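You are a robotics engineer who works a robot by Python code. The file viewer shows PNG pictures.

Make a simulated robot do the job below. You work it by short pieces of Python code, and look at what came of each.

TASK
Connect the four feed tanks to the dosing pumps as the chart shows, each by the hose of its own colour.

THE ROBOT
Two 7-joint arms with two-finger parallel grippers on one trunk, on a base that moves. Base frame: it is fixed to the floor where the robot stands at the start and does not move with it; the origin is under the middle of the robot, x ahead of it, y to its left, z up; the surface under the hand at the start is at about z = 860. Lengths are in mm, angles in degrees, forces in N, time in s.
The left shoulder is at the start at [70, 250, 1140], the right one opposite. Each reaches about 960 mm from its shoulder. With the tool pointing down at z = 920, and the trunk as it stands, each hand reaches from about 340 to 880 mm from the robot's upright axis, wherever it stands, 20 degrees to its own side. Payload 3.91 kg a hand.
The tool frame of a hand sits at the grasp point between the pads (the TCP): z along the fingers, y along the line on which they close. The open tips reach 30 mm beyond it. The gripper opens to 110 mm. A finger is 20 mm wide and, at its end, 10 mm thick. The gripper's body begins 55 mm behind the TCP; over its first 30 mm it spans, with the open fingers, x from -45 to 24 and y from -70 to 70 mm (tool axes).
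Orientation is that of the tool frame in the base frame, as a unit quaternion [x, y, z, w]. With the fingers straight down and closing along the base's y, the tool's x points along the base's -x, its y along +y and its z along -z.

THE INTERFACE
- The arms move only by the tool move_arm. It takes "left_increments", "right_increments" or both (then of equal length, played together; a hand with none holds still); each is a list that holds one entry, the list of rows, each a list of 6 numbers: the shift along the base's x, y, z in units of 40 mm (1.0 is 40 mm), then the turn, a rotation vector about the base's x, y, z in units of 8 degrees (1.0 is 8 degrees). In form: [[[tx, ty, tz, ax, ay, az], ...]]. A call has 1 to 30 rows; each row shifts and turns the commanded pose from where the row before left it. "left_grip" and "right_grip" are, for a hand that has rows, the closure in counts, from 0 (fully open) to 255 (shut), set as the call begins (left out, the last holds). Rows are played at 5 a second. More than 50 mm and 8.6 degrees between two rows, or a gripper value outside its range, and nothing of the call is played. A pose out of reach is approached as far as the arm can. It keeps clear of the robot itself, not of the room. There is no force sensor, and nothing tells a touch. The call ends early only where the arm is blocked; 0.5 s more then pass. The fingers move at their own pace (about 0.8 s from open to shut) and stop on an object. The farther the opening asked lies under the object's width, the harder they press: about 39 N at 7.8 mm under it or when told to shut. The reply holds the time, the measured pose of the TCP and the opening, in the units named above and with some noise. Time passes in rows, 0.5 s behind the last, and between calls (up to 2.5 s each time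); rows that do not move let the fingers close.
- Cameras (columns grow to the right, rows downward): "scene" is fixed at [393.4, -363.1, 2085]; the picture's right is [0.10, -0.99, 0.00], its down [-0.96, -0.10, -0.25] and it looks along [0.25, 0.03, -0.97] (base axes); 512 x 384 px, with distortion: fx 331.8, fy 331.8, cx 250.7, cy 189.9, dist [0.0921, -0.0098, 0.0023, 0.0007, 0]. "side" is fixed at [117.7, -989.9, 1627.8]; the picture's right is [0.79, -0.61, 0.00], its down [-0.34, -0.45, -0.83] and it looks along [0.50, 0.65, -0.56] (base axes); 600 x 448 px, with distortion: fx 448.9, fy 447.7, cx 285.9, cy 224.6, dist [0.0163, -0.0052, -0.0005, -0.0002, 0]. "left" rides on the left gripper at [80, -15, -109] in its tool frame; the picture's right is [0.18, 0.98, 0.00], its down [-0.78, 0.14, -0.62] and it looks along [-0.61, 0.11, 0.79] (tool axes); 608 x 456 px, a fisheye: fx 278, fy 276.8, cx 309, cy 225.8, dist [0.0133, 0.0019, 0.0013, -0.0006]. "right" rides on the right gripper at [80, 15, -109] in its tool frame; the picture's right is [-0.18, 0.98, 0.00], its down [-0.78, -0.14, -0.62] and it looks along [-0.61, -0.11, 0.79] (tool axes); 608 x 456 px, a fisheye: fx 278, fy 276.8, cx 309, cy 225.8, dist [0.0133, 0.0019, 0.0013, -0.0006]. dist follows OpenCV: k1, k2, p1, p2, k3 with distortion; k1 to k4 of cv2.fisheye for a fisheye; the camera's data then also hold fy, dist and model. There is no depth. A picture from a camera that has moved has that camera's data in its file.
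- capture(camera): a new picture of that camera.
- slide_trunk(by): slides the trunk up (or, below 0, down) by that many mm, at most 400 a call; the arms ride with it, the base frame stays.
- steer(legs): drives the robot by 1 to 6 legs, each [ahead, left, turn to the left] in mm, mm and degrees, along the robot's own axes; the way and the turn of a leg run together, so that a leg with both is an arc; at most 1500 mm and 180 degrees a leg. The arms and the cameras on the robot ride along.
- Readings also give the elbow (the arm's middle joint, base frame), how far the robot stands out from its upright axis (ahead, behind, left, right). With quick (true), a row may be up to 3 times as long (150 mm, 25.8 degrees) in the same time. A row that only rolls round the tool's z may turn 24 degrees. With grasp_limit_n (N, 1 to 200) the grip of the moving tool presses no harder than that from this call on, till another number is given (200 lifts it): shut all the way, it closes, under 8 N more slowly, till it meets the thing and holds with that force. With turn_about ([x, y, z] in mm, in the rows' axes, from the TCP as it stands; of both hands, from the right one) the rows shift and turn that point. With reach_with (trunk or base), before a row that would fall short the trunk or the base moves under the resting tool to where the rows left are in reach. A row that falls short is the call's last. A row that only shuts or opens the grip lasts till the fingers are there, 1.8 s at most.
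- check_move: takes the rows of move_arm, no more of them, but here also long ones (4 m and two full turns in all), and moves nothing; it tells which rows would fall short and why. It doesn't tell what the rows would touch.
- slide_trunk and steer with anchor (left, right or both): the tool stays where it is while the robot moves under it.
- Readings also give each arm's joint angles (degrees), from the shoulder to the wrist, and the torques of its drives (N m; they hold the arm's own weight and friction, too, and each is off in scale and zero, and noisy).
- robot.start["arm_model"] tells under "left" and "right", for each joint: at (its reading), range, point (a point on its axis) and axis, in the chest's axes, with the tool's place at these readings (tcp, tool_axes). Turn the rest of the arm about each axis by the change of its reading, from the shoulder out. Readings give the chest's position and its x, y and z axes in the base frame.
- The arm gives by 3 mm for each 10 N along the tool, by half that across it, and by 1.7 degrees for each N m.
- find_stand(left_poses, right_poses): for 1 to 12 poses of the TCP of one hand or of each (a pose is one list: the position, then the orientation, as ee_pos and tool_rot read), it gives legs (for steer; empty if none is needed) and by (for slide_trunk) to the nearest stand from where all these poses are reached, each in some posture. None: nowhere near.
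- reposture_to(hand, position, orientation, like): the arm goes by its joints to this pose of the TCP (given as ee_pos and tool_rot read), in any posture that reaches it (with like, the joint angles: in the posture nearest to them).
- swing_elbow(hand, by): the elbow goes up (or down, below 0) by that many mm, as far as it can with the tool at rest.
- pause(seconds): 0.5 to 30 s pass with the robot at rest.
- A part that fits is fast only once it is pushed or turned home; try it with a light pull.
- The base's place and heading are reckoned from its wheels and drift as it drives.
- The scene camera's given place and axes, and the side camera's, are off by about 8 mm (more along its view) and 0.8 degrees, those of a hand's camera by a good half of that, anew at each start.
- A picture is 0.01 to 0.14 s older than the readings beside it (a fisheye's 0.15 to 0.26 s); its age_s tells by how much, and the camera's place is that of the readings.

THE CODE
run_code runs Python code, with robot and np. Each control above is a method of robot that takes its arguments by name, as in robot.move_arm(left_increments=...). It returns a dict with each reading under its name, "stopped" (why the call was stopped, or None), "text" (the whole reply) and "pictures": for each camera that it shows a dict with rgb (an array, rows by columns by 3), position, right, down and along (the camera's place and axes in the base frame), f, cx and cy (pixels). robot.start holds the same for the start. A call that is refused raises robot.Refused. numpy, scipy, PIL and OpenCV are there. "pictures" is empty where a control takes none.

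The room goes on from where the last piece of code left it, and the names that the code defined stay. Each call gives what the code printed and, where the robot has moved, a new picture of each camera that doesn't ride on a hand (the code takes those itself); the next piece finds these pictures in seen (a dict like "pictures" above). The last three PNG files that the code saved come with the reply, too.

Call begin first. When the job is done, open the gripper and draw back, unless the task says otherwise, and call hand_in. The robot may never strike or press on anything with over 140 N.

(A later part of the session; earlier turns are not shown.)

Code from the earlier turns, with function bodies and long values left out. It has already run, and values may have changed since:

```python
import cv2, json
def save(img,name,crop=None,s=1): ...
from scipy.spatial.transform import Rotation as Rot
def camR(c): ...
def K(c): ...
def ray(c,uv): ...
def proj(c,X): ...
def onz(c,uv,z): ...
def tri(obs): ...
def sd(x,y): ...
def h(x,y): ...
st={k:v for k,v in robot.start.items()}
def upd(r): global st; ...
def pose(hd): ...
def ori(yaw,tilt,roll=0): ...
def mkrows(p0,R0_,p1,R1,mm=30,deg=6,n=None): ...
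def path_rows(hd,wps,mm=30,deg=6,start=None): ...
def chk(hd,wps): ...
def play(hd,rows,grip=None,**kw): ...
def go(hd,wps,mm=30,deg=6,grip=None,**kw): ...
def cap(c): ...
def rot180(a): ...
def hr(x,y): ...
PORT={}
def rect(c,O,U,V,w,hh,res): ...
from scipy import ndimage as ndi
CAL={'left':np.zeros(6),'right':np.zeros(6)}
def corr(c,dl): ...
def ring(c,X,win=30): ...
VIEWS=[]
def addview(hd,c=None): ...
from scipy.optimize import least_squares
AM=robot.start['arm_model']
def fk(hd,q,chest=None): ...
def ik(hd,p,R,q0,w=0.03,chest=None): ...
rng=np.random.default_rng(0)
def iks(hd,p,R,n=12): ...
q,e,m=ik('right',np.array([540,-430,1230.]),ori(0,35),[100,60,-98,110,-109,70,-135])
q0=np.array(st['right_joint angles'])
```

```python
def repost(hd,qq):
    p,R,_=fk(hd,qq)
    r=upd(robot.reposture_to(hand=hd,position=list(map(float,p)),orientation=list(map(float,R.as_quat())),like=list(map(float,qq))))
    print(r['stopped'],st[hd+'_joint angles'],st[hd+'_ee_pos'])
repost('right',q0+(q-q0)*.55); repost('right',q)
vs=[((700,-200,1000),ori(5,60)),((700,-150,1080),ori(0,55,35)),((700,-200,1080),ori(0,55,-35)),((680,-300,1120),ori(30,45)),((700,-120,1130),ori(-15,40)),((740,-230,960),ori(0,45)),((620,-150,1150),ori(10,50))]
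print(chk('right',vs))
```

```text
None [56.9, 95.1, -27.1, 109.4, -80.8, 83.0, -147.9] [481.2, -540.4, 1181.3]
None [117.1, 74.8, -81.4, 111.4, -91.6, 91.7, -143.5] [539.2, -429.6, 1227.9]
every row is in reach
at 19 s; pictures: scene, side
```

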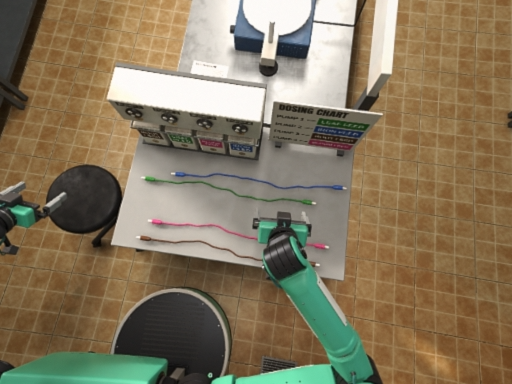

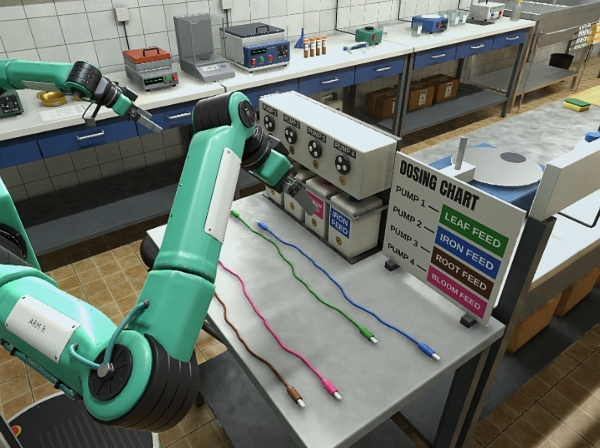

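```python
def still(hd,t=0.5): upd(robot.pause(seconds=t))
ims=[]
for w in vs:
    r=go('right',[w])
    if r['stopped']: break
    still('right'); c=addview('right'); ims.append(rot180(c['rgb'])); print(st['right_joint angles'],st['right_elbow'])
while len(ims)<8: ims.append(ims[0]*0)
save(np.vstack([np.hstack(ims[:4]),np.hstack(ims[4:])]),'a.png',None,.7)
```

```text
right at [ 699.9 -197.5 1003.9] err [-0.1  2.5  3.9] rot err [-0.04 -0.22  0.13] gap 109.8
  view right ['root', 'leaf', 'bloom', 'iron']
[89.1, 48.2, -94.9, 112.0, -151.3, 60.7, -102.0] [353.3, -536.4, 1133.6]
right at [ 700.6 -150.1 1076.9] err [ 0.6 -0.1 -3.1] rot err [-0.17 -0.05 -0.16] gap 109.8
  view right ['leaf', 'bloom', 'iron', 'p1', 'p2', 'p3']
[89.6, 39.0, -82.0, 108.4, -139.8, 77.9, -73.1] [394.5, -487.3, 1139.2]
right at [ 699.3 -201.2 1082.8] err [-0.7 -1.2  2.8] rot err [-0.22  0.41  0.13] gap 109.8
  view right ['root', 'leaf', 'bloom', 'iron', 'p4', 'p3']
[102.3, 45.8, -97.5, 109.8, -133.7, 67.5, -139.9] [355.8, -522.3, 1200.1]
right at [ 679.2 -301.1 1119.9] err [-0.8 -1.1 -0.1] rot err [ 0.23 -0.26 -0.06] gap 109.8
  view right ['leaf', 'bloom', 'iron', 'p4', 'p3']
[102.0, 61.9, -88.6, 102.3, -91.6, 55.9, -166.6] [270.1, -591.1, 1185.8]
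right at [ 701.9 -118.6 1128.7] err [ 1.9  1.4 -1.3] rot err [0.19 0.26 0.14] gap 109.8
  view right ['root', 'leaf', 'bloom', 'iron', 'p1', 'p3']
[109.4, 28.0, -95.8, 94.7, -112.1, 85.7, -98.1] [411.3, -421.5, 1256.6]
right at [ 739.3 -230.1  958.9] err [-0.7 -0.1 -1.1] rot err [ 0.15 -0.28 -0.06] gap 109.8
  view right ['root', 'leaf', 'bloom', 'iron', 'p1']
[95.5, 44.0, -104.0, 98.9, -131.0, 57.4, -108.6] [367.7, -513.5, 1164.4]
right at [ 618.9 -148.1 1150.6] err [-1.1  1.9  0.6] rot err [0.02 0.01 0.01] gap 109.8
  view right ['root', 'leaf', 'bloom', 'iron', 'p4', 'p2', 'p3']
[111.9, 45.4, -94.0, 118.3, -117.1, 71.6, -110.4] [341.6, -522.7, 1250.1]
at 39 s; pictures: scene, side, a.png
```

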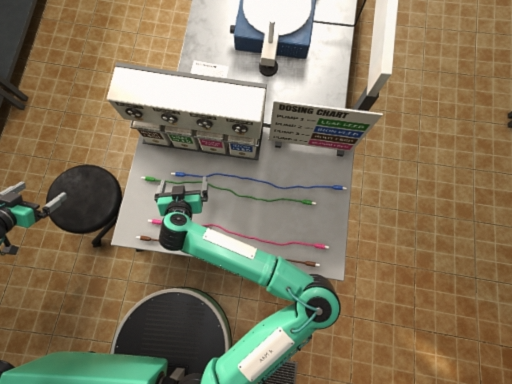

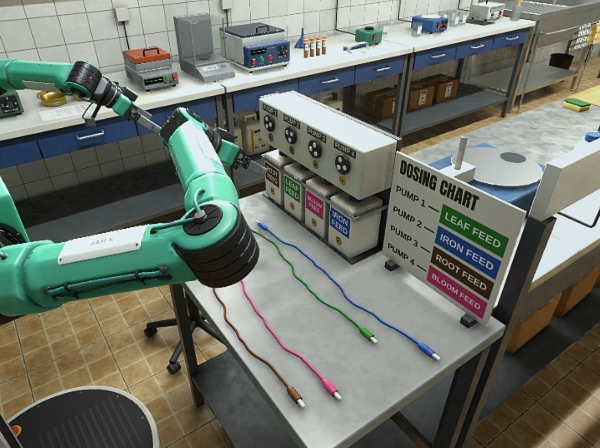

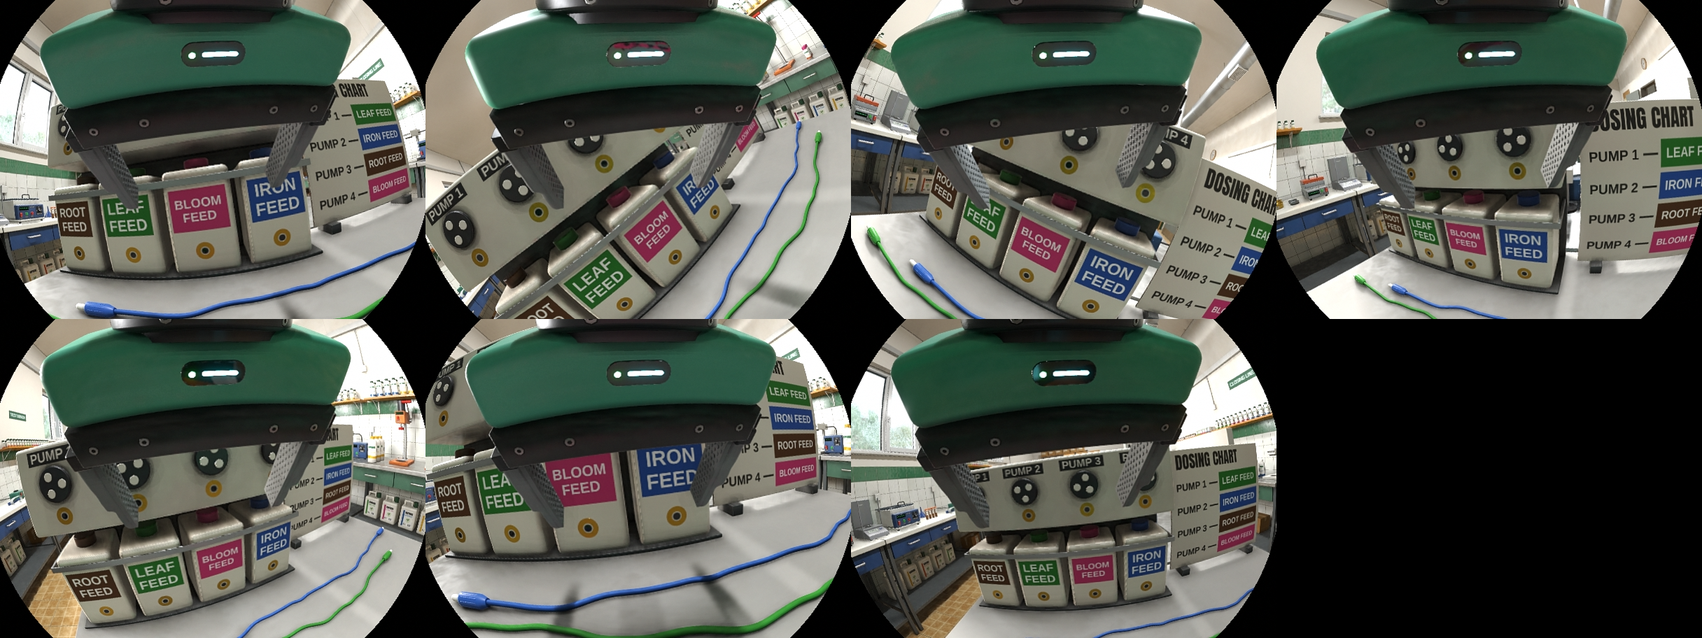

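```python
go('right',[((560,-480,1130),ori(0,35))])
vl=[((620,0,1150),ori(-10,50)),((700,-30,1000),ori(-5,60)),((700,-60,1080),ori(0,55,-35)),((700,-20,1080),ori(0,55,35)),((680,60,1120),ori(-30,45)),((700,-120,1130),ori(15,40)),((740,-10,960),ori(0,45)),((620,60,1100),ori(-10,45))]
t=chk('left',vl); print(t)
ims=[]
if 'every' in t:
  for w in vl:
    r=go('left',[w])
    if r['stopped']: break
    still('left'); c=addview('left'); ims.append(rot180(c['rgb'])); print(st['left_joint angles'],st['left_elbow'])
  save(np.vstack([np.hstack(ims[:4]),np.hstack(ims[4:])]),'a.png',None,.7)
```

```text
right at [ 557.8 -482.4 1132.5] err [-2.2 -2.4  2.5] rot err [-0.43  0.2   0.22] gap 109.8
every row is in reach
left at [ 616.4   -0.9 1150. ] err [-3.6 -0.9  0. ] rot err [ 0.01  0.26 -0.01] gap 110.0
  view left ['root', 'leaf', 'bloom', 'iron', 'p1', 'p4', 'p2']
[119.5, 22.9, -102.4, 109.4, -114.7, 70.1, -95.2] [398.3, 388.5, 1323.5]
left at [702.7 -29.9 997.2] err [ 2.7  0.1 -2.8] rot err [-0.04  0.2  -0.19] gap 110.0
  view left ['root', 'leaf', 'bloom', 'iron', 'p4']
[103.2, 13.3, -113.0, 97.8, -144.6, 66.8, -78.0] [454.4, 322.0, 1225.5]
left at [ 699.3  -56.6 1080.5] err [-0.7  3.4  0.5] rot err [ 0.42 -0.47  0.21] gap 110.0
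  view left ['root', 'leaf', 'p1', 'p4', 'p2', 'p3']
[102.6, 10.7, -98.0, 92.4, -133.9, 78.9, -55.6] [458.5, 306.8, 1227.0]
left at [ 700.6  -19.4 1081.1] err [0.6 0.6 1.1] rot err [-0.05  0.44  0.14] gap 110.0
  view left ['root', 'leaf', 'bloom', 'iron', 'p2']
[114.6, 12.6, -112.4, 95.9, -125.2, 67.9, -118.1] [432.6, 318.1, 1297.4]
left at [ 681.9   60.5 1119.6] err [ 1.9  0.5 -0.4] rot err [ 0.2  -0.   -0.17] gap 110.0
  view left ['root', 'leaf', 'bloom', 'iron', 'p1', 'p4', 'p2']
[112.9, 33.7, -102.6, 101.5, -102.8, 52.0, -133.1] [390.6, 459.4, 1272.7]
left at [ 695.8 -120.1 1130.4] err [-4.2 -0.1  0.4] rot err [0.02 0.03 0.05] gap 110.0
  view left ['root', 'leaf', 'bloom', 'iron', 'p1', 'p4', 'p2']
[114.9, -5.5, -104.1, 68.9, -101.2, 82.5, -90.4] [433.5, 190.3, 1303.0]
left at [741.7 -10.1 959.3] err [ 1.7 -0.1 -0.7] rot err [ 0.   -0.03  0.  ] gap 110.0
  view left ['root', 'leaf', 'bloom', 'iron', 'p4', 'p3']
[104.3, 10.4, -116.8, 84.9, -122.5, 59.2, -88.6] [456.0, 304.3, 1230.8]
left at [ 617.7   61.4 1103.4] err [-2.3  1.4  3.4] rot err [0.03 0.16 0.07] gap 110.0
  view left ['root', 'leaf', 'bloom', 'iron', 'p1', 'p4', 'p2', 'p3']
[121.9, 29.4, -111.5, 113.8, -112.6, 63.1, -96.5] [379.2, 430.7, 1324.9]
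at 64 s; pictures: scene, side, a.png
```

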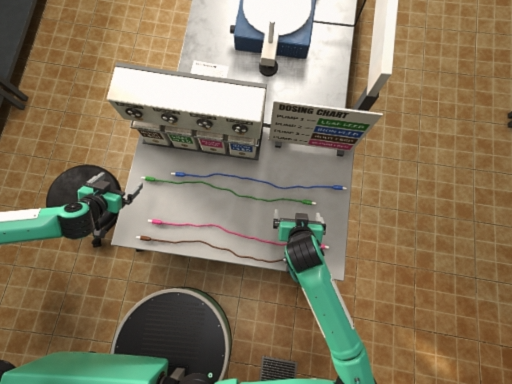

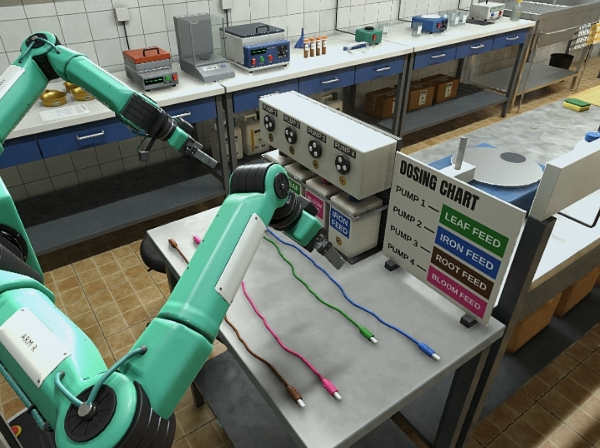

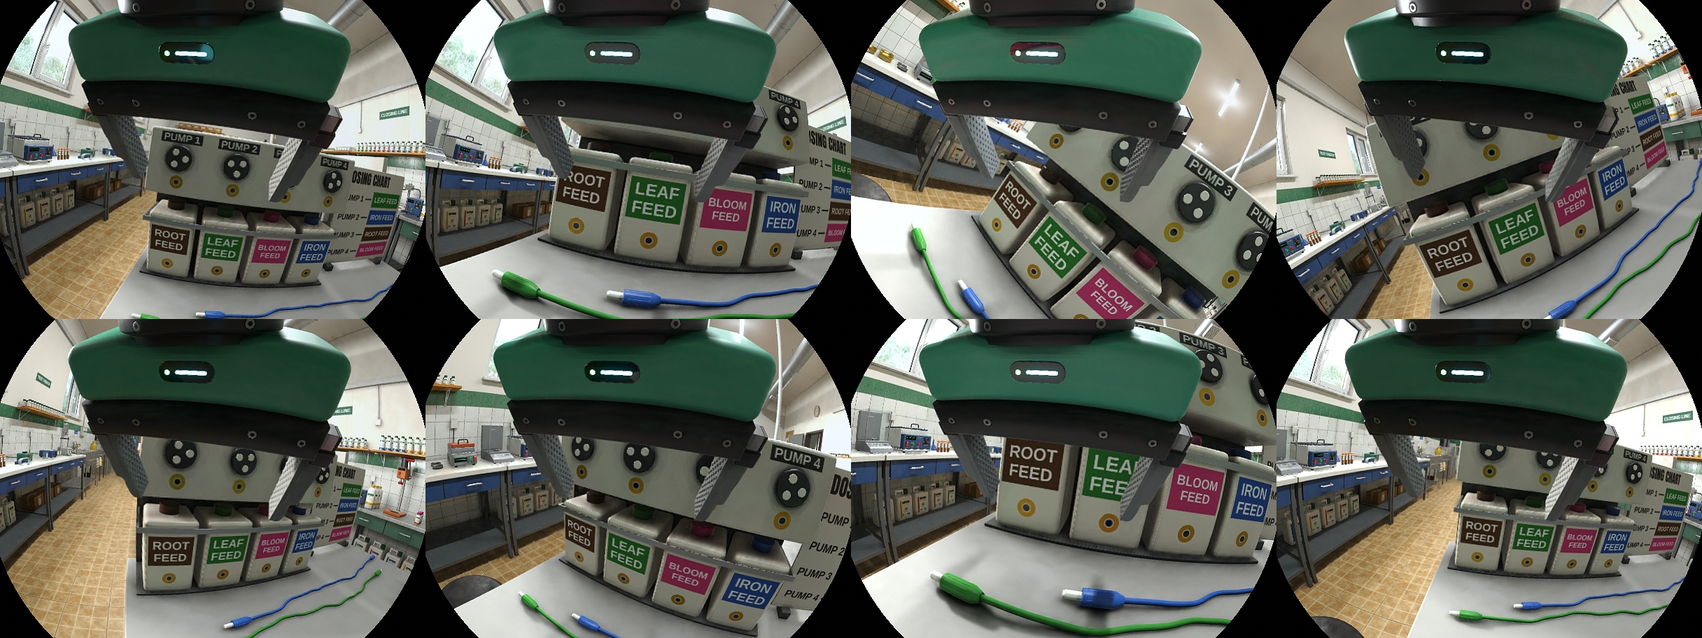

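```python
keys=['root','leaf','bloom','iron','p1','p2','p3','p4']
def BA(views,pn=(0.4,0.08),verbose=True):
    nv=len(views)
    def un(x): return {'left':x[:6],'right':x[6:12]},{k:x[12+3*i:15+3*i] for i,k in enumerate(keys)},x[36:].reshape(nv,6)
    def f(x):
        cal,pt,dv=un(x); out=[]
        for (hd,c,o),d in zip(views,dv):
            if not o: continue
            cc=corr(corr(c,d),cal[hd]); ks=list(o)
            e=(np.atleast_2d(proj(cc,[pt[k] for k in ks]))-np.array([o[k] for k in ks]))/.25
            out+=list(e.ravel())
        for hd in cal: out+=list(cal[hd]/np.array([4,4,4,.6,.6,.6]))
        out+=list((dv/np.array([pn[0]]*3+[pn[1]]*3)).ravel())
        return np.array(out)
    x0=np.r_[CAL['left'],CAL['right'],np.concatenate([PORT[k] for k in keys]),np.zeros(6*nv)]
    s=least_squares(f,x0,loss='soft_l1',f_scale=2); cal,pt,dv=un(s.x)
    cov=np.linalg.inv(s.jac.T@s.jac); sdv=np.sqrt(np.diag(cov))
    if verbose:
        n=sum(len(v[2]) for v in views)*2
        print('rms px',np.sqrt(np.mean(s.fun[:n]**2))*.25,'max',np.abs(s.fun[:n]).max()*.25); print(cal,sdv[:12])
        for i,k in enumerate(keys): print(k,pt[k],sdv[12+3*i:15+3*i])
        print(dv)
    return cal,pt
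VIEWS=[(hd,c,{k:v for k,v in o.items() if not (i==7 and k=='p1')}) for i,(hd,c,o) in enumerate(VIEWS)]
cal,pt=BA(VIEWS)
```

```text
rms px 0.06651146223829647 max 0.17561075052685737
{'left': array([-3.6 , -1.9 , -5.7 ,  0.36,  0.15, -0.55]), 'right': array([-3.13,  2.04,  0.22, -0.48, -0.2 , -0.26])} [0.76 0.81 0.92 0.09 0.11 0.11 0.75 0.84 0.93 0.1  0.12 0.11]
root [845.18  39.05 902.22] [0.77 0.54 0.79]
leaf [838.23 -71.01 902.  ] [0.69 0.49 0.74]
bloom [ 831.34 -180.97  901.79] [0.69 0.5  0.75]
iron [ 824.46 -290.78  901.6 ] [0.76 0.59 0.81]
p1 [ 844.94   38.59 1088.73] [0.76 0.54 0.78]
p2 [ 838.24  -71.46 1088.44] [0.69 0.51 0.74]
p3 [ 831.31 -181.44 1088.14] [0.68 0.54 0.74]
p4 [ 824.55 -291.38 1087.85] [0.76 0.59 0.8 ]
[[ 0.03  0.48 -0.05 -0.11 -0.03 -0.  ]
 [ 0.06  0.09 -0.81  0.03 -0.05 -0.02]
 [ 0.21 -0.02 -0.16  0.02  0.06  0.01]
 [ 0.05 -0.39  0.45  0.05 -0.01  0.04]
 [-0.58 -0.17 -0.3   0.05 -0.09 -0.03]
 [-0.13 -0.17  0.11  0.01 -0.03  0.01]
 [-0.   -0.44  0.26  0.06  0.02 -0.04]
 [ 0.15  0.5  -0.17 -0.07  0.05 -0.01]
 [ 0.15  0.3  -0.1  -0.04  0.03  0.02]
 [ 0.31 -0.01 -0.21  0.04  0.05 -0.01]
 [-0.26 -0.01  0.3  -0.01 -0.02 -0.03]
 [-0.11 -0.43 -0.09  0.04 -0.05  0.03]
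 [-0.63 -0.11  0.05  0.02 -0.1  -0.04]
 [ 0.01 -0.12 -0.17  0.07 -0.01  0.03]
 [ 0.68  0.05  0.55 -0.08  0.18 -0.01]
 [-0.29  0.23  0.23 -0.06 -0.02  0.03]
 [ 0.22  0.26 -0.04 -0.04  0.06  0.  ]]
at 64 s; pictures: none, as the robot has not moved
```

```python
CAL={k:v.copy() for k,v in cal.items()}; PORT={k:v.copy() for k,v in pt.items()}
d=(PORT['iron']+PORT['p4']-PORT['root']-PORT['p1']); d[2]=0; UY=d/np.linalg.norm(d); NX=np.array([-UY[1],UY[0],0]); YAW=np.degrees(np.arctan2(NX[1],NX[0])); print(UY,NX,YAW)
def cc_(i): hd,c,o=VIEWS[i]; return corr(c,CAL[hd])
def top(c,ctr,w=50,hh=50,res=.25,z=None):
    # picture laid on a level plane: right = -y, down = -x
    O=np.array(ctr,float)
    return rect(c,O,(0,-1,0),(-1,0,0),w,hh,res)[0]
def grid(im,step=40):
    im=im.copy(); H,W=im.shape[:2]
    for x in range((W//2)%step,W,step): im[::4,x]=(255,255,0) if x==W//2 else (0,0,0)
    for y in range((H//2)%step,H,step): im[y,::4]=(255,255,0) if y==H//2 else (0,0,0)
    return im
idx=[2,7,10,15]
save(np.vstack([np.hstack([grid(top(cc_(i),(735,-55,z),50,25)) for i in idx]) for z in (864,868,872)]),'a.png')
```

```text
[-0.06 -1.    0.  ] [ 1.   -0.06  0.  ] -3.5641999470615584
at 64 s; pictures: a.png
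```

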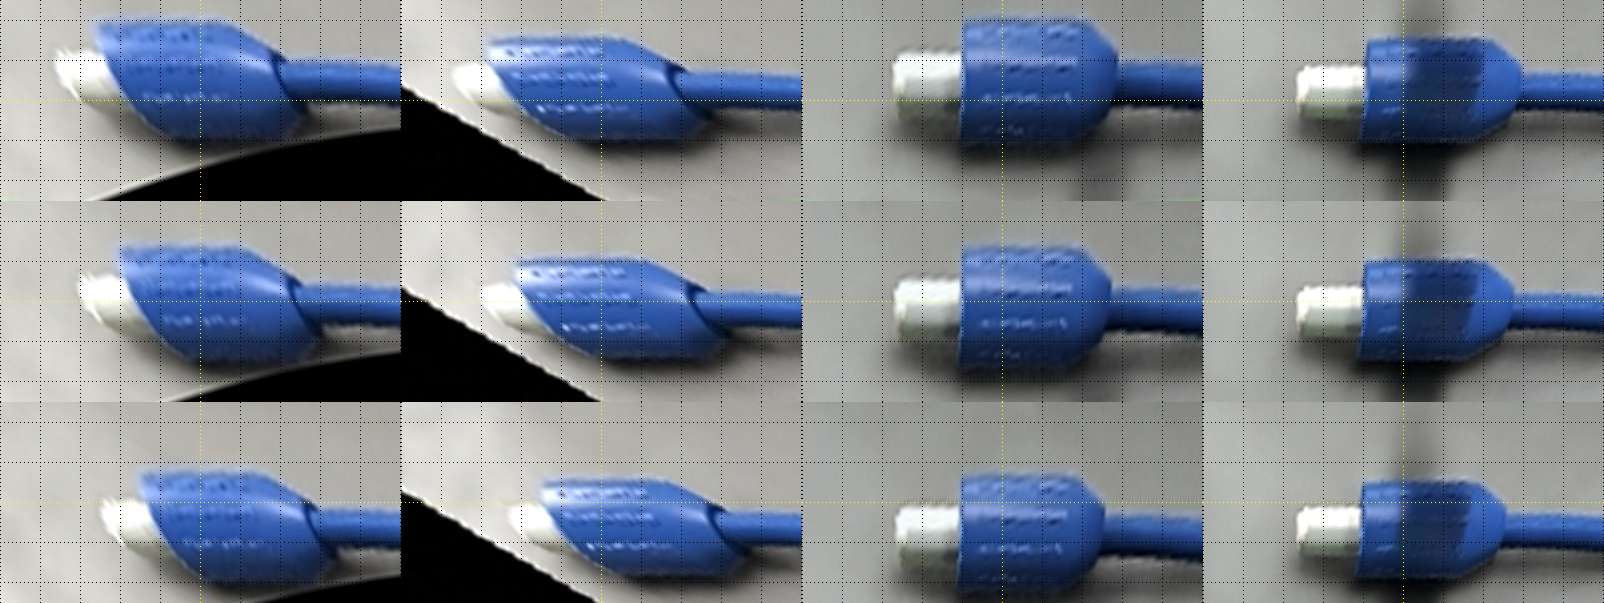

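```python
def colmask(img,col):
    f=img.astype(float); R,G,B=f[...,0],f[...,1],f[...,2]; s=f.sum(2)/3+12
    if col=='blue': return (B-np.maximum(R,G*.9))/s/0.30
    if col=='green': return (G-np.maximum(R,B))/s/0.25
    if col=='pink': return np.minimum((R-G)/s/0.35,(B-G*.85)/s/0.12)
    if col=='brown': return np.minimum((R-B)/s/0.38,(R-G)/s/0.2)
def contour(c,col,X,rad=45,up=4):
    u=proj(c,X); dist=np.linalg.norm(np.array(X)-c['position']); w=int(rad/dist*c['f']*1.3)+3
    H,W=c['rgb'].shape[:2]
    x0,x1,y0,y1=max(0,int(u[0])-w),min(W,int(u[0])+w),max(0,int(u[1])-w),min(H,int(u[1])+w)
    if x1-x0<6 or y1-y0<6: return np.zeros((0,2))
    im=cv2.resize(c['rgb'][y0:y1,x0:x1],None,fx=up,fy=up,interpolation=cv2.INTER_CUBIC)
    m=ndi.binary_fill_holes(colmask(im,col)>1).astype(np.uint8)
    cs,_=cv2.findContours(m,cv2.RETR_EXTERNAL,cv2.CHAIN_APPROX_NONE)
    cs=[q[:,0] for q in cs if len(q)>40]
    if not cs: return np.zeros((0,2))
    p=np.vstack(cs)[::4]; p=p[(p[:,0]>1)&(p[:,1]>1)&(p[:,0]<im.shape[1]-2)&(p[:,1]<im.shape[0]-2)]
    return (p+.5)/up-.5+[x0,y0]
GEO=np.array([9.,28.,9.,5.,3.2])  # body radius, body length, taper length, taper end radius, hose radius
def sdf(t,r,G):
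    # t: along the axis from the body's front face (forward +)
    Rb,Lb,Lt,Re,Rh=G
    k=(Rb-Re)/Lt
    body=np.maximum.reduce([t,r-Rb,(r-Rb-k*(t+Lb))/np.hypot(1,k),-(t+Lb+Lt)])
    hose=np.maximum(r-Rh,t+Lb)
    return np.minimum(body,hose)
def axis_of(yaw,pit):
    y,p=np.radians([yaw,pit]); return np.array([np.cos(y)*np.cos(p),np.sin(y)*np.cos(p),np.sin(p)])
def raysd(o,D,F,a,G):
    ctr=F-a*18; s0=D@(ctr-o); ss=np.linspace(-40,40,161)
    X=o+D[:,None,:]*(s0[:,None]+ss)[...,None]-F
    t=X@a; r=np.linalg.norm(X-t[...,None]*a,axis=2); v=sdf(t,r,G); i=v.argmin(1); j=np.arange(len(D))
    return v[j,i],t[j,i]
def prep(cams,col,F,a,G,tol=8,tmin=-48):
    dat=[]
    for c in cams:
        p=contour(c,col,F-a*18)
        if len(p)==0: continue
        D=np.array([ray(c,u)[1] for u in p]); o=np.array(c['position'])
        v,t=raysd(o,D,F,a,G); k=(np.abs(v)<tol)&(t>tmin)
        if k.sum()>10: dat.append((o,D[k]))
    return dat
def fitplug(cams,col,F,yaw,pit=0,z=None,geo=False,tol=8,fixpit=True):
    x=np.r_[F,yaw,pit,GEO]
    for it,tl in enumerate((tol,4,2)):
        dat=prep(cams,col,x[:3],axis_of(*x[3:5]),x[5:],tl)
        def f(y):
            out=[raysd(o,D,y[:3],axis_of(*y[3:5]),y[5:])[0] for o,D in dat]
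            out.append([(y[2]-z)*300 if z is not None else 0,(y[4]-pit)*(300 if fixpit else .05)]); out.append((y[5:]-GEO)*(0.1 if geo else 300))
            return np.concatenate(out)
        s=least_squares(f,x,loss='soft_l1',f_scale=.5,diff_step=None,x_scale=1.); x=s.x
    return x,np.median(np.abs(s.fun)),[len(D) for o,D in dat]
cams=[cc_(i) for i in range(len(VIEWS))]
print(fitplug([cams[i] for i in (0,1,2,4,5,7,10,12,13,14,15,16)],'blue',np.array([735,-44,868.]),90,geo=True,fixpit=False))
print(fitplug([cams[i] for i in (1,4,5,10,11,13,14,15,16)],'green',np.array([705,65,868.]),90,geo=True,fixpit=False,tol=14))
```

```text
(array([733.04, -45.29, 867.54,  89.95,  -0.73,   8.14,  26.7 ,   8.74,   4.78,   2.94]), np.float64(0.4068983311326795), [86, 102, 128, 88, 61, 125, 162, 95, 76, 84, 187, 79])
(array([705.04,  64.32, 867.76,  85.44,  -2.06,   8.33,  25.85,   9.3 ,   5.07,   2.96]), np.float64(0.360823684445861), [132, 72, 37, 171, 96, 66, 207, 97])
at 64 s; pictures: none, as the robot has not moved
```

```python
GEO=np.array([8.1,26.5,9.,4.9,3.0]); ZP=867.7
q0=np.array(st['right_joint angles']); print(q0,st['right_ee_pos'])
def track(hd,q,wps,verbose=True):
    for p,R in wps:
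        p0,R0_,_=fk(hd,q); mm=99
        for s in np.linspace(0,1,5)[1:]:
            q,e,m=ik(hd,p0+(np.array(p)-p0)*s,Rot.from_rotvec((R*R0_.inv()).as_rotvec()*s)*R0_,q); mm=min(mm,m)
        if verbose: print(np.round(p),q.round(),'err %.1f margin %d'%(e,mm),fk(hd,q)[2][3].round())
    return q
qf=q0.copy(); qf[4]+=180; qf[5]*=-1; qf[6]+=180
T=30
wps=[((730,-70,950),ori(90,T)),((733,-70,885),ori(90,T)),((720,-150,1050),ori(45,T)),((790,-290,920),ori(YAW,T)),((735,-620,885),ori(-90,T)),((700,-400,1100),ori(-45,T)),((805,-70,1107),ori(YAW,T)),((515,-580,885),ori(-90,T)),((790,-290,1107),ori(YAW,T)),((675,-530,885),ori(-90,T)),((810,40,1107),ori(YAW,T)),((500,-430,885),ori(-120,T))]
print('flipped'); track('right',qf,wps)
print('as now'); track('right',q0,wps[3:])
print('left'); _=track('left',np.array(st['left_joint angles']),[((705,40,885),ori(90,T)),((805,-70,920),ori(YAW,T)),((545,-10,885),ori(90,T)),((800,-180,920),ori(YAW,T)),((480,20,885),ori(90,T)),((810,40,920),ori(YAW,T))])
```

```text
[ 113.    82.5  -91.3  111.6  -96.6   78.5 -150.7] [558.7, -482.6, 1132.4]
flipped
[730 -70 950] [ 80.  24. -75.  67. 100. -77. -50.] err 0.0 margin 33 [ 439. -392. 1079.]
[733 -70 885] [ 73.  22. -73.  64.  95. -74. -54.] err 0.0 margin 39 [ 434. -383. 1039.]
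[ 720 -150 1050] [ 90.  38. -79.  87.  87. -71.   4.] err 0.0 margin 43 [ 399. -478. 1143.]
[ 790 -290  920] [ 77.  39. -78.  77.  60. -69.  43.] err 0.0 margin 45 [ 386. -488. 1075.]
[ 735 -620  885] [ 80.  44. -85.  46.  56. -85.  94.] err 0.0 margin 29 [ 367. -514. 1091.]
[ 700 -400 1100] [ 109.   50. -100.   88.   72.  -91.   81.] err 0.0 margin 24 [ 330. -543. 1227.]
[ 805  -70 1107] [101.  14. -89.  63.  74. -80.  53.] err 0.0 margin 27 [ 455. -328. 1218.]
[ 515 -580  885] [ 76.  76. -87. 103.  58. -95. 118.] err 0.0 margin 20 [ 182. -634. 1114.]
[ 790 -290 1107] [100.  38. -86.  74.  76. -78.  40.] err 0.0 margin 22 [ 391. -483. 1197.]
[ 675 -530  885] [ 85.  52. -96.  74.  62. -92. 114.] err 0.0 margin 23 [ 330. -553. 1117.]
[ 810   40 1107] [101.  -1. -88.  47.  73. -80.  53.] err 0.0 margin 21 [ 463. -219. 1215.]
[ 500 -430  885] [  96.   60. -111.  106.   81. -103.  166.] err 0.0 margin 6 [ 285. -587. 1155.]
as now
[ 790 -290  920] [  89.   40.  -98.   77. -111.   60. -132.] err 0.0 margin 28 [ 391. -490. 1135.]
[ 735 -620  885] [  87.   44. -102.   46. -112.   81.  -83.] err 0.0 margin 34 [ 371. -513. 1121.]
[ 700 -400 1100] [ 112.   49. -105.   88. -105.   89.  -98.] err 0.0 margin 26 [ 327. -541. 1241.]
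[ 805  -70 1107] [ 106.   14.  -98.   63.  -98.   75. -126.] err 0.0 margin 29 [ 449. -326. 1245.]
[ 515 -580  885] [  83.   76.  -95.  103. -121.   93.  -61.] err 0.0 margin 22 [ 184. -633. 1125.]
[ 790 -290 1107] [ 105.   38.  -96.   74.  -99.   74. -139.] err 0.0 margin 24 [ 386. -482. 1225.]
[ 675 -530  885] [  91.   51. -106.   74. -113.   88.  -64.] err 0.0 margin 27 [ 335. -550. 1140.]
[ 810   40 1107] [ 104.   -2.  -97.   47.  -98.   76. -126.] err 0.0 margin 21 [ 458. -218. 1238.]
[ 500 -430  885] [  99.   59. -116.  106.  -98.  100.  -14.] err 0.0 margin 14 [ 288. -585. 1168.]
left
[705  40 885] [  92.   -3. -112.   52.  -92.   98.  -37.] err 0.0 margin 17 [ 469.  214. 1147.]
[805 -70 920] [  89.   -2.  -99.   50. -110.   64. -124.] err 0.0 margin 19 [ 469.  213. 1131.]
[545 -10 885] [ 100.   -1. -116.   84.  -81.   95.   -9.] err 0.0 margin 20 [ 465.  224. 1200.]
[ 800 -180  920] [  85.  -23.  -90.   22. -115.   64. -133.] err 1.8 margin 0 [ 429.   76. 1109.]
[480  20 885] [ 103.    3. -118.   99.  -80.   92.    0.] err 0.0 margin 13 [ 463.  254. 1220.]
[810  40 920] [  90.   12. -100.   63. -110.   62. -125.] err 0.0 margin 24 [ 466.  314. 1139.]
at 64 s; pictures: none, as the robot has not moved
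```

```python
go('right',[((470,-470,1170),ori(0,35))])
q0=np.array(st['right_joint angles']); qf=q0.copy(); qf[4]+=180; qf[5]*=-1; qf[6]+=180
for s in np.linspace(0,1,9):
    p,R,pts=fk('right',q0+(qf-q0)*s); print(s,(q0+(qf-q0)*s).round(),p.round(),R.apply([0,0,1]),pts[5].round())
_=track('right',qf,[((705,40,885),ori(90,T)),((805,-70,920),ori(YAW,T)),((545,-10,885),ori(90,T)),((800,-180,920),ori(YAW,T)),((480,20,885),ori(90,T)),((810,40,920),ori(YAW,T))])
```

```text
right at [ 471.9 -468.8 1170.1] err [1.9 1.2 0.1] rot err [ 0.1  -0.17 -0.33] gap 109.8
0.0 [ 117.   90.  -84.  122.  -92.   88. -147.] [ 468. -467. 1172.] [ 0.58 -0.   -0.82] [ 358. -467. 1327.]
0.125 [ 117.   90.  -84.  122.  -69.   66. -125.] [ 473. -372. 1208.] [ 0.6   0.5  -0.63] [ 358. -467. 1327.]
0.25 [ 117.   90.  -84.  122.  -46.   44. -102.] [ 466. -316. 1283.] [ 0.56  0.79 -0.23] [ 358. -467. 1327.]
0.375 [117.  90. -84. 122. -24.  22. -80.] [ 469. -317. 1365.] [0.58 0.79 0.19] [ 358. -467. 1327.]
0.5 [117.  90. -84. 122.  -2.   0. -57.] [ 493. -364. 1414.] [0.71 0.54 0.46] [ 358. -467. 1327.]
0.625 [117.  90. -84. 122.  21. -22. -35.] [ 527. -427. 1406.] [0.89 0.21 0.41] [ 358. -467. 1328.]
0.75 [117.  90. -84. 122.  44. -44. -12.] [ 548. -473. 1342.] [ 1.   -0.03  0.07] [ 358. -467. 1328.]
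0.875 [117.  90. -84. 122.  66. -66.  10.] [ 531. -484. 1250.] [ 0.91 -0.09 -0.41] [ 358. -467. 1328.]
1.0 [117.  90. -84. 122.  88. -88.  33.] [ 469. -467. 1173.] [ 0.58 -0.   -0.82] [ 358. -467. 1327.]
[705  40 885] [ 74.  13. -75.  65.  92. -70. -44.] err 0.0 margin 20 [ 449. -323. 1037.]
[805 -70 920] [ 82.  15. -84.  66.  56. -73.  57.] err 0.0 margin 38 [ 457. -335. 1087.]
[545 -10 885] [ 70.  32. -79. 104.  85. -66. -22.] err 0.0 margin 39 [ 400. -445. 1027.]
[ 800 -180  920] [ 80.  28. -81.  73.  57. -71.  52.] err 0.0 margin 42 [ 427. -419. 1081.]
[480  20 885] [ 70.  31. -82. 114.  78. -65. -10.] err 0.0 margin 30 [ 404. -437. 1023.]
[810  40 920] [ 82.  -0. -84.  51.  55. -73.  58.] err 0.0 margin 22 [ 466. -229. 1091.]
at 65 s; pictures: scene, side
```

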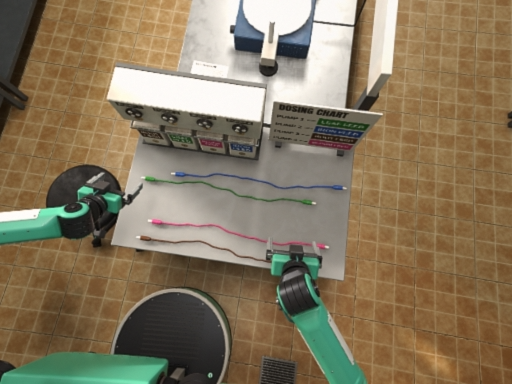

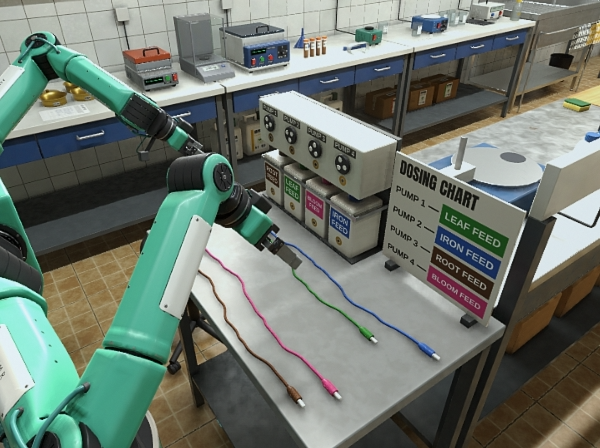

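```python
for s in (.3,.65,1): repost('right',q0+(qf-q0)*s)
def gapc(g): return int(round(255*(1-g/110.)))
print(chk('right',[((640,-140,1050),ori(YAW,T))]),chk('left',[((640,60,1100),ori(-55,35))]))
go('left',[((640,60,1100),ori(-55,35))])
go('right',[((640,-140,1050),ori(YAW,T))],grip=gapc(30))
still('right')
c=corr(cap('left'),CAL['left']); cr=corr(cap('right'),CAL['right'])
p,R=pose('right'); print(st['right_joint angles'],st['left_joint angles'])
X,Y,Z=R.as_matrix().T
a=grid(rect(c,p+Y*15,-X,Z,70,70,.25)[0]); b=grid(rect(c,p+Y*25,-X,Z,70,70,.25)[0])
save(np.hstack([a,b]),'a.png',None,1.4)
save(np.hstack([rot180(c['rgb']),rot180(cr['rgb'])]),'b.png',None,1.4)
```

```text
None [110.7, 89.8, -77.0, 122.8, -38.2, 35.5, -91.8] [465.6, -310.2, 1317.4]
None [103.4, 89.9, -69.9, 123.1, 25.8, -27.0, -30.3] [533.8, -439.5, 1396.7]
None [97.9, 90.0, -64.3, 122.8, 89.2, -88.6, 33.1] [468.4, -467.0, 1173.4]
every row is in reach every row is in reach
left at [ 640.3   57.8 1097.8] err [ 0.3 -2.2 -2.2] rot err [-0.46  0.05 -0.22] gap 110.0
right at [ 640.9 -139.5 1048.5] err [ 0.9  0.5 -1.5] rot err [-0.51 -0.25  0.11] gap 30.2
[88.7, 36.1, -78.0, 107.2, 62.9, -92.3, 71.2] [112.6, 35.7, -104.0, 100.7, -77.4, 51.1, -170.9]
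at 78 s; pictures: scene, side, a.png, b.png
```

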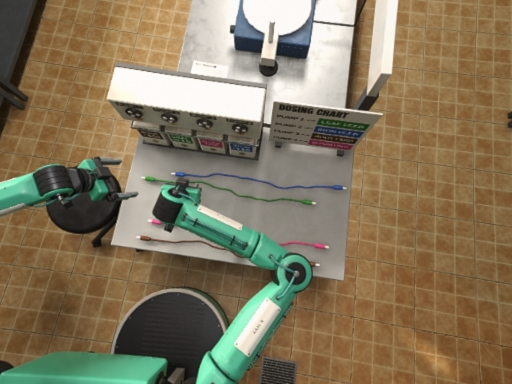

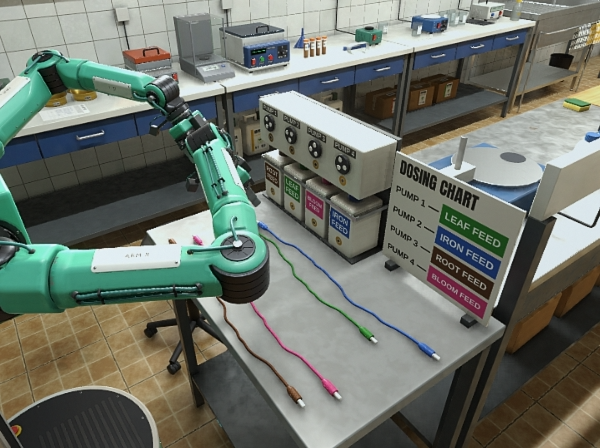

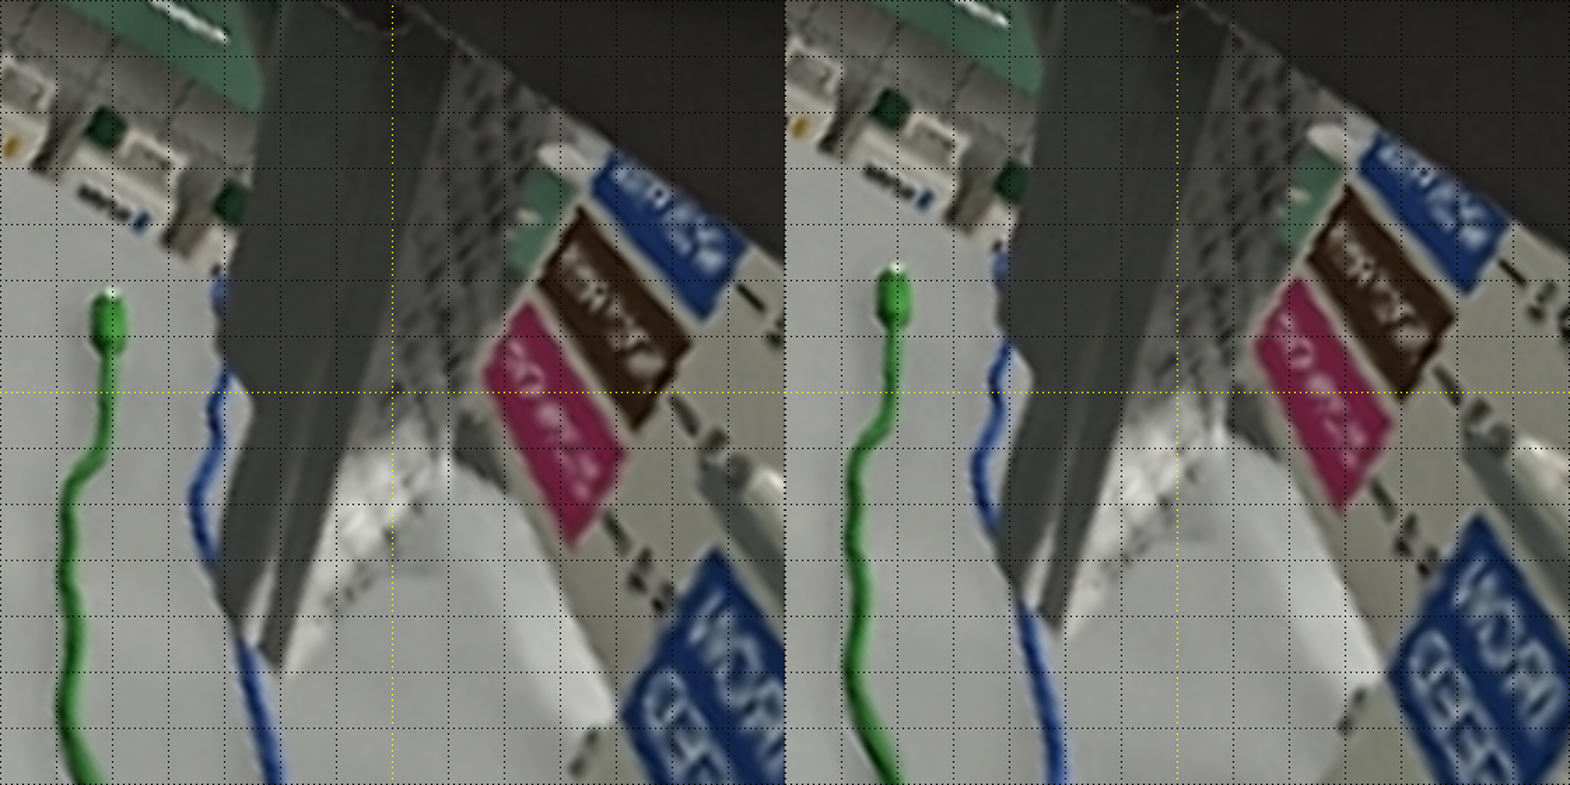

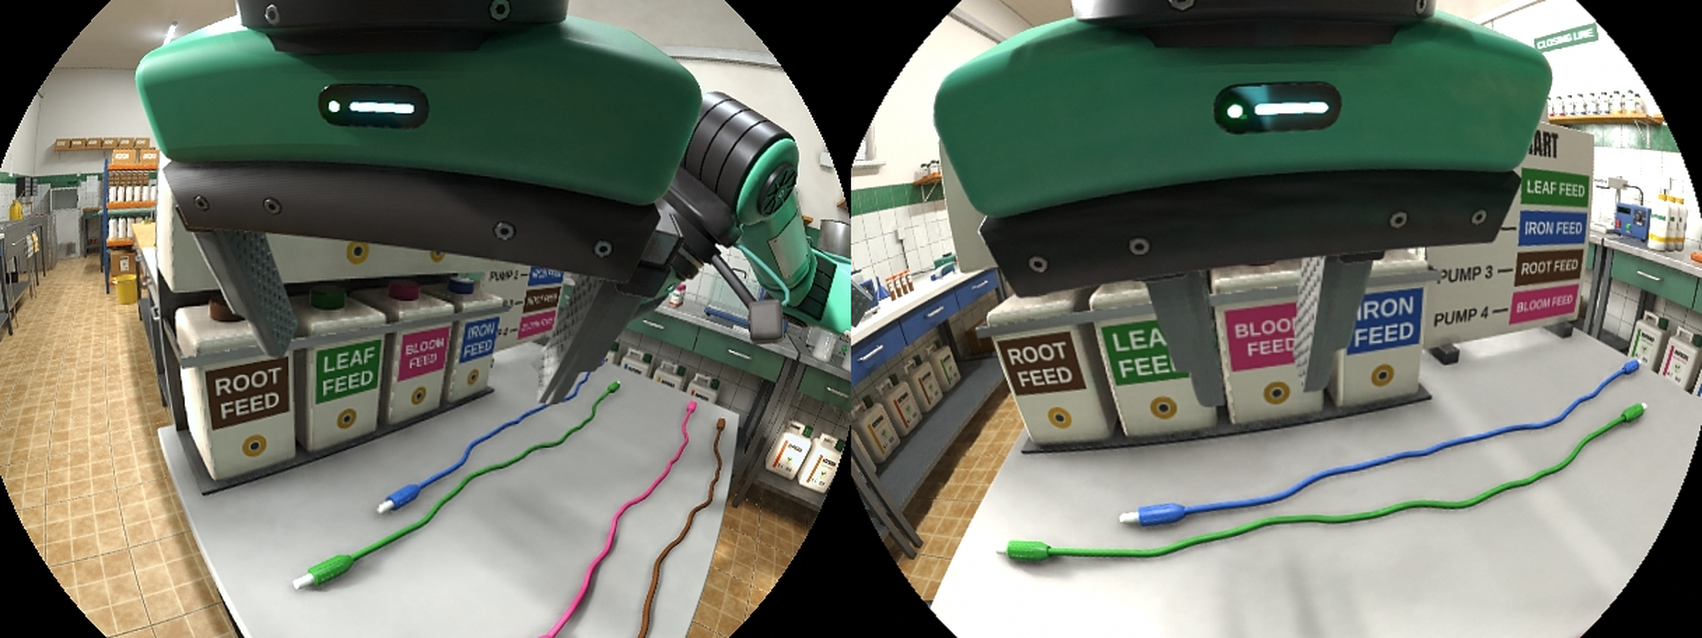

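```python
go('left',[((690,50,1110),ori(-45,38))],grip=255)
still('left')
c=corr(cap('left'),CAL['left'])
p,R=pose('right')
X,Y,Z=R.as_matrix().T
a=grid(rect(c,p+Y*15,-X,Z,70,70,.25)[0]); b=grid(rect(c,p+Y*25,-X,Z,70,70,.25)[0])
save(np.hstack([a,b]),'a.png',None,1.4)
save(rot180(c['rgb']),'b.png',None,2)
print(st['left_joint angles'],c['position'])
```

```text
left at [ 689.6   49.7 1110.3] err [-0.4 -0.3  0.3] rot err [ 0.26 -0.04 -0.2 ] gap 0.0
[113.0, 31.2, -104.8, 93.5, -82.2, 50.0, -161.7] [ 579.74  133.12 1148.68]
at 80 s; pictures: scene, side, a.png, b.png
```

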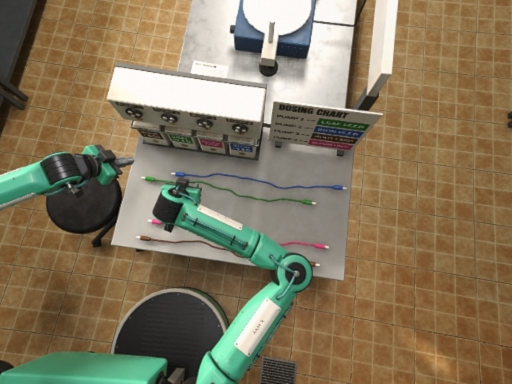

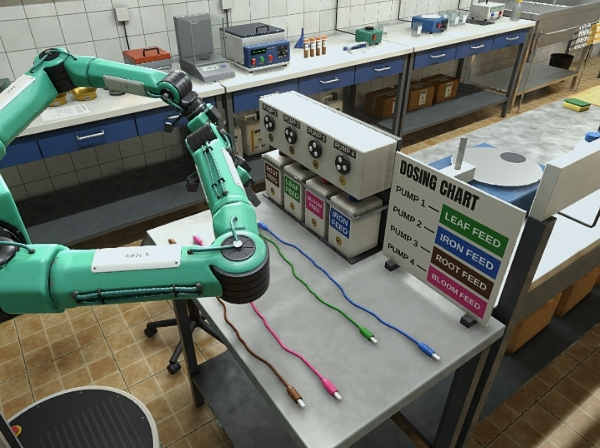

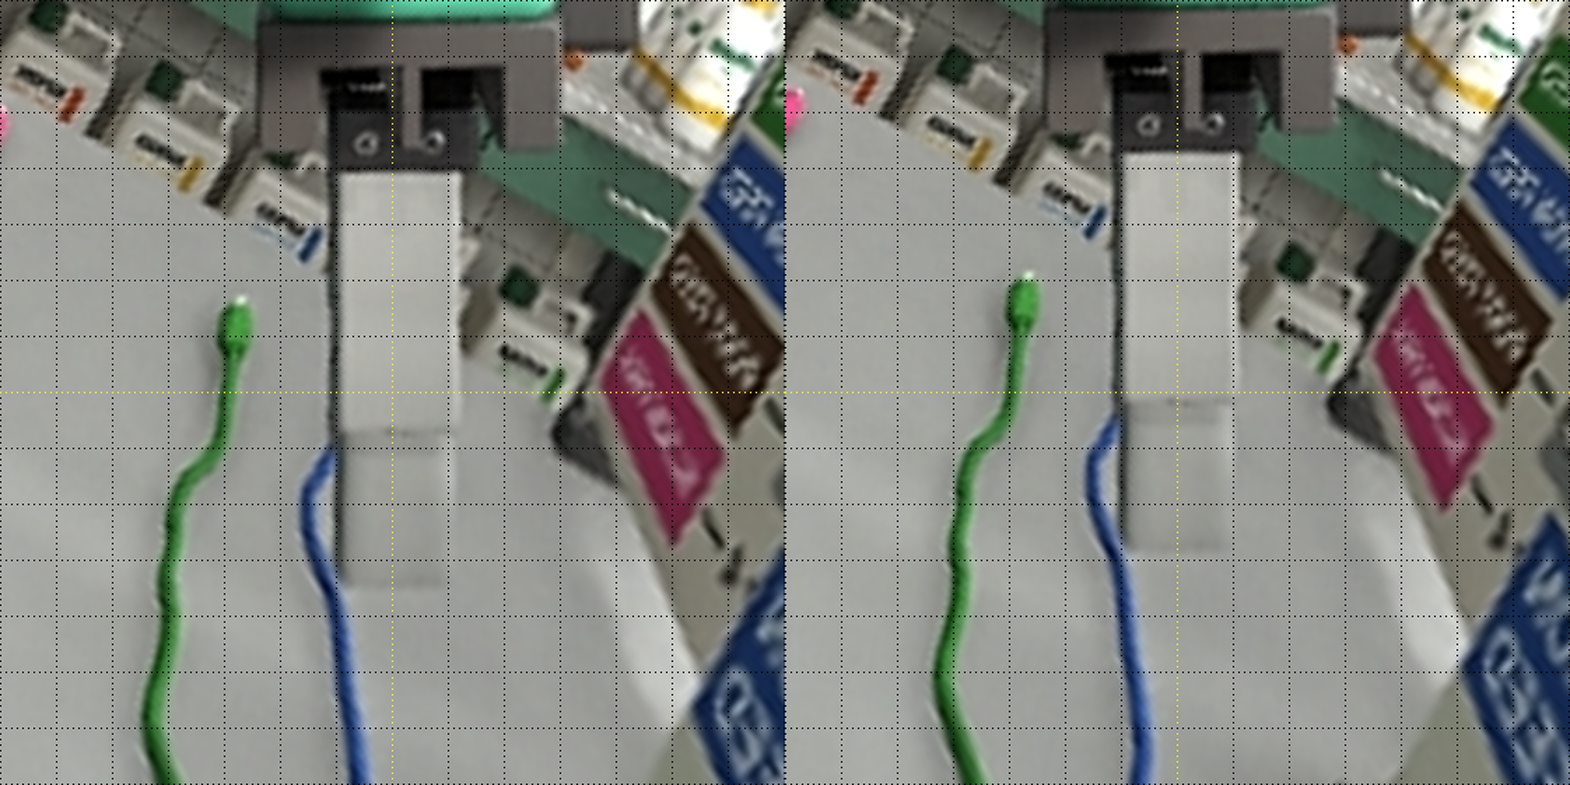

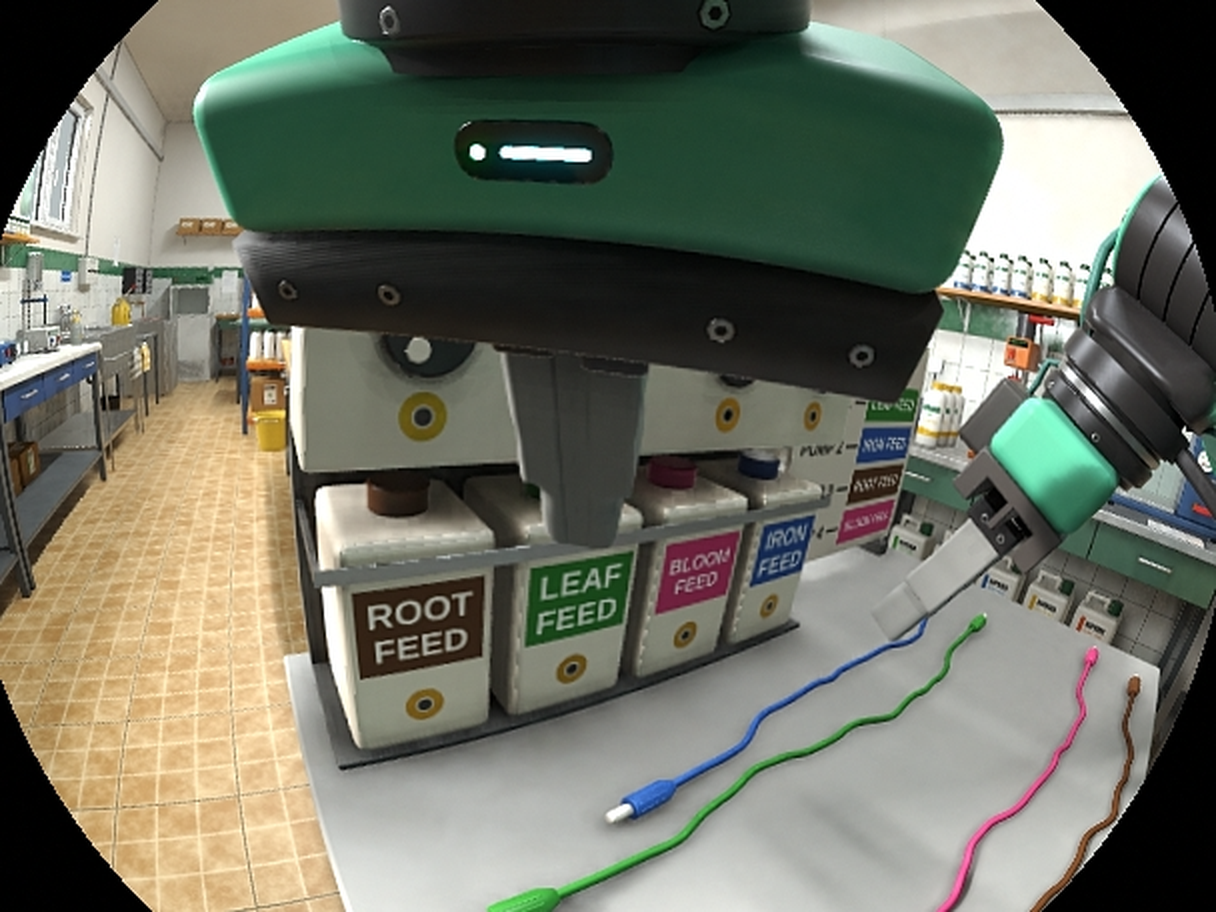

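```python
def avgpose(hd,n=4):
    ps=[];qs=[]
    for i in range(n):
        upd(robot.pause(seconds=.5)); p,R=pose(hd); ps.append(p); qs.append(R)
    return np.mean(ps,0),Rot.concatenate(qs).mean(),np.std(ps,0)
def fine(hd,p,R,tol=.5,n=3,it=3,verbose=True):
    for i in range(it+1):
        a,A,s=avgpose(hd,n); e=np.array(p)-a; er=np.degrees((R*A.inv()).as_rotvec())
        if (np.abs(e).max()<tol and np.abs(er).max()<.3) or i==it: break
        play(hd,mkrows(a,A,p,R,mm=5,deg=2))
    if verbose: print('  fine',hd,a,'left over',e,er,'it',i)
    return a,A
FWD,DOWN=28.0,24.3   # plug's front face ahead of and below the TCP
def grasp_pose(F,yaw,tilt=T):
    return np.array(F)-axis_of(yaw,0)*FWD+[0,0,DOWN],ori(yaw,tilt)
def overlay(c,F,a,w=45,res=.2,col=(255,255,0),extra=()):
    # picture on the plane through the plug's axis that faces the camera
    v=np.array(F)-c['position']; v/=np.linalg.norm(v); U=np.cross(v,[0,0,1.]); U/=np.linalg.norm(U); V=np.cross(v,U)
    O=F-a*8; im=rect(c,O,U,V,w,w*.75,res)[0].copy(); o=np.array(c['position'])
    def px(X):
        d=X-o; Y=o+d*((O-o)@v/(d@v))[:,None]-O; return np.c_[(Y@U+w)/res,(Y@V+w*.75)/res]
    b=np.cross(a,[0,0,1.]); b/=np.linalg.norm(b); n=np.cross(b,a); th=np.linspace(0,2*np.pi,28,endpoint=False)
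    def circ(C,r,cl):
        for u in px(C+r*(np.outer(np.cos(th),b)+np.outer(np.sin(th),n))): cv2.circle(im,(int(round(u[0])),int(round(u[1]))),1,cl,-1)
    for t,r in ((16,4),(0,8),(-26.5,8),(-35.5,4.9)): circ(F+a*t,r,col)
    for C,r,cl in extra: circ(C,r,cl)
    return im
print(avgpose('right',8))
go('left',[((600,230,1120),ori(-40,35))])
F0=np.array([733.0,-45.3,ZP]); p,R=grasp_pose(F0,90)
w=[((680,-110,1020),ori(45,T)),(p+[0,0,70],R)]
print(chk('right',w))
go('right',w,grip=gapc(40)); fine('right',p+[0,0,70],R,tol=1)
cr=corr(cap('right'),CAL['right']); cl=corr(cap('left'),CAL['left'])
x,e,n=fitplug([cr],'blue',F0,90,z=ZP); print(x,e,n)
save(np.hstack([rot180(cr['rgb']),rot180(cl['rgb'])]),'b.png',None,1.4)
save(np.hstack([overlay(c,x[:3],axis_of(*x[3:5])) for c in (cr,cl)]),'a.png',None,1.5)
```

```text
(array([ 641.4, -139.8, 1048.3]), Rotation.from_matrix(array([[-0.86,  0.06,  0.5 ],
                            [ 0.05,  1.  , -0.04],
                            [-0.5 , -0.01, -0.86]])), array([0., 0., 0.]))
left at [ 599.7  230.3 1119.5] err [-0.3  0.3 -0.5] rot err [-0.06  0.12  0.24] gap 0.0
every row is in reach
right at [733.5 -72.7 962.2] err [0.5 0.6 0.2] rot err [-0.02 -0.21 -0.47] gap 39.9
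  fine right [732.07 -73.9  961.7 ] left over [0.93 0.6  0.3 ] [ 0.11  0.15 -0.13] it 2
[732.89 -45.9  867.7   89.78  -0.     8.1   26.5    9.     4.9    3.  ] 0.22126471994061936 [135]
at 97 s; pictures: scene, side, b.png, a.png
```

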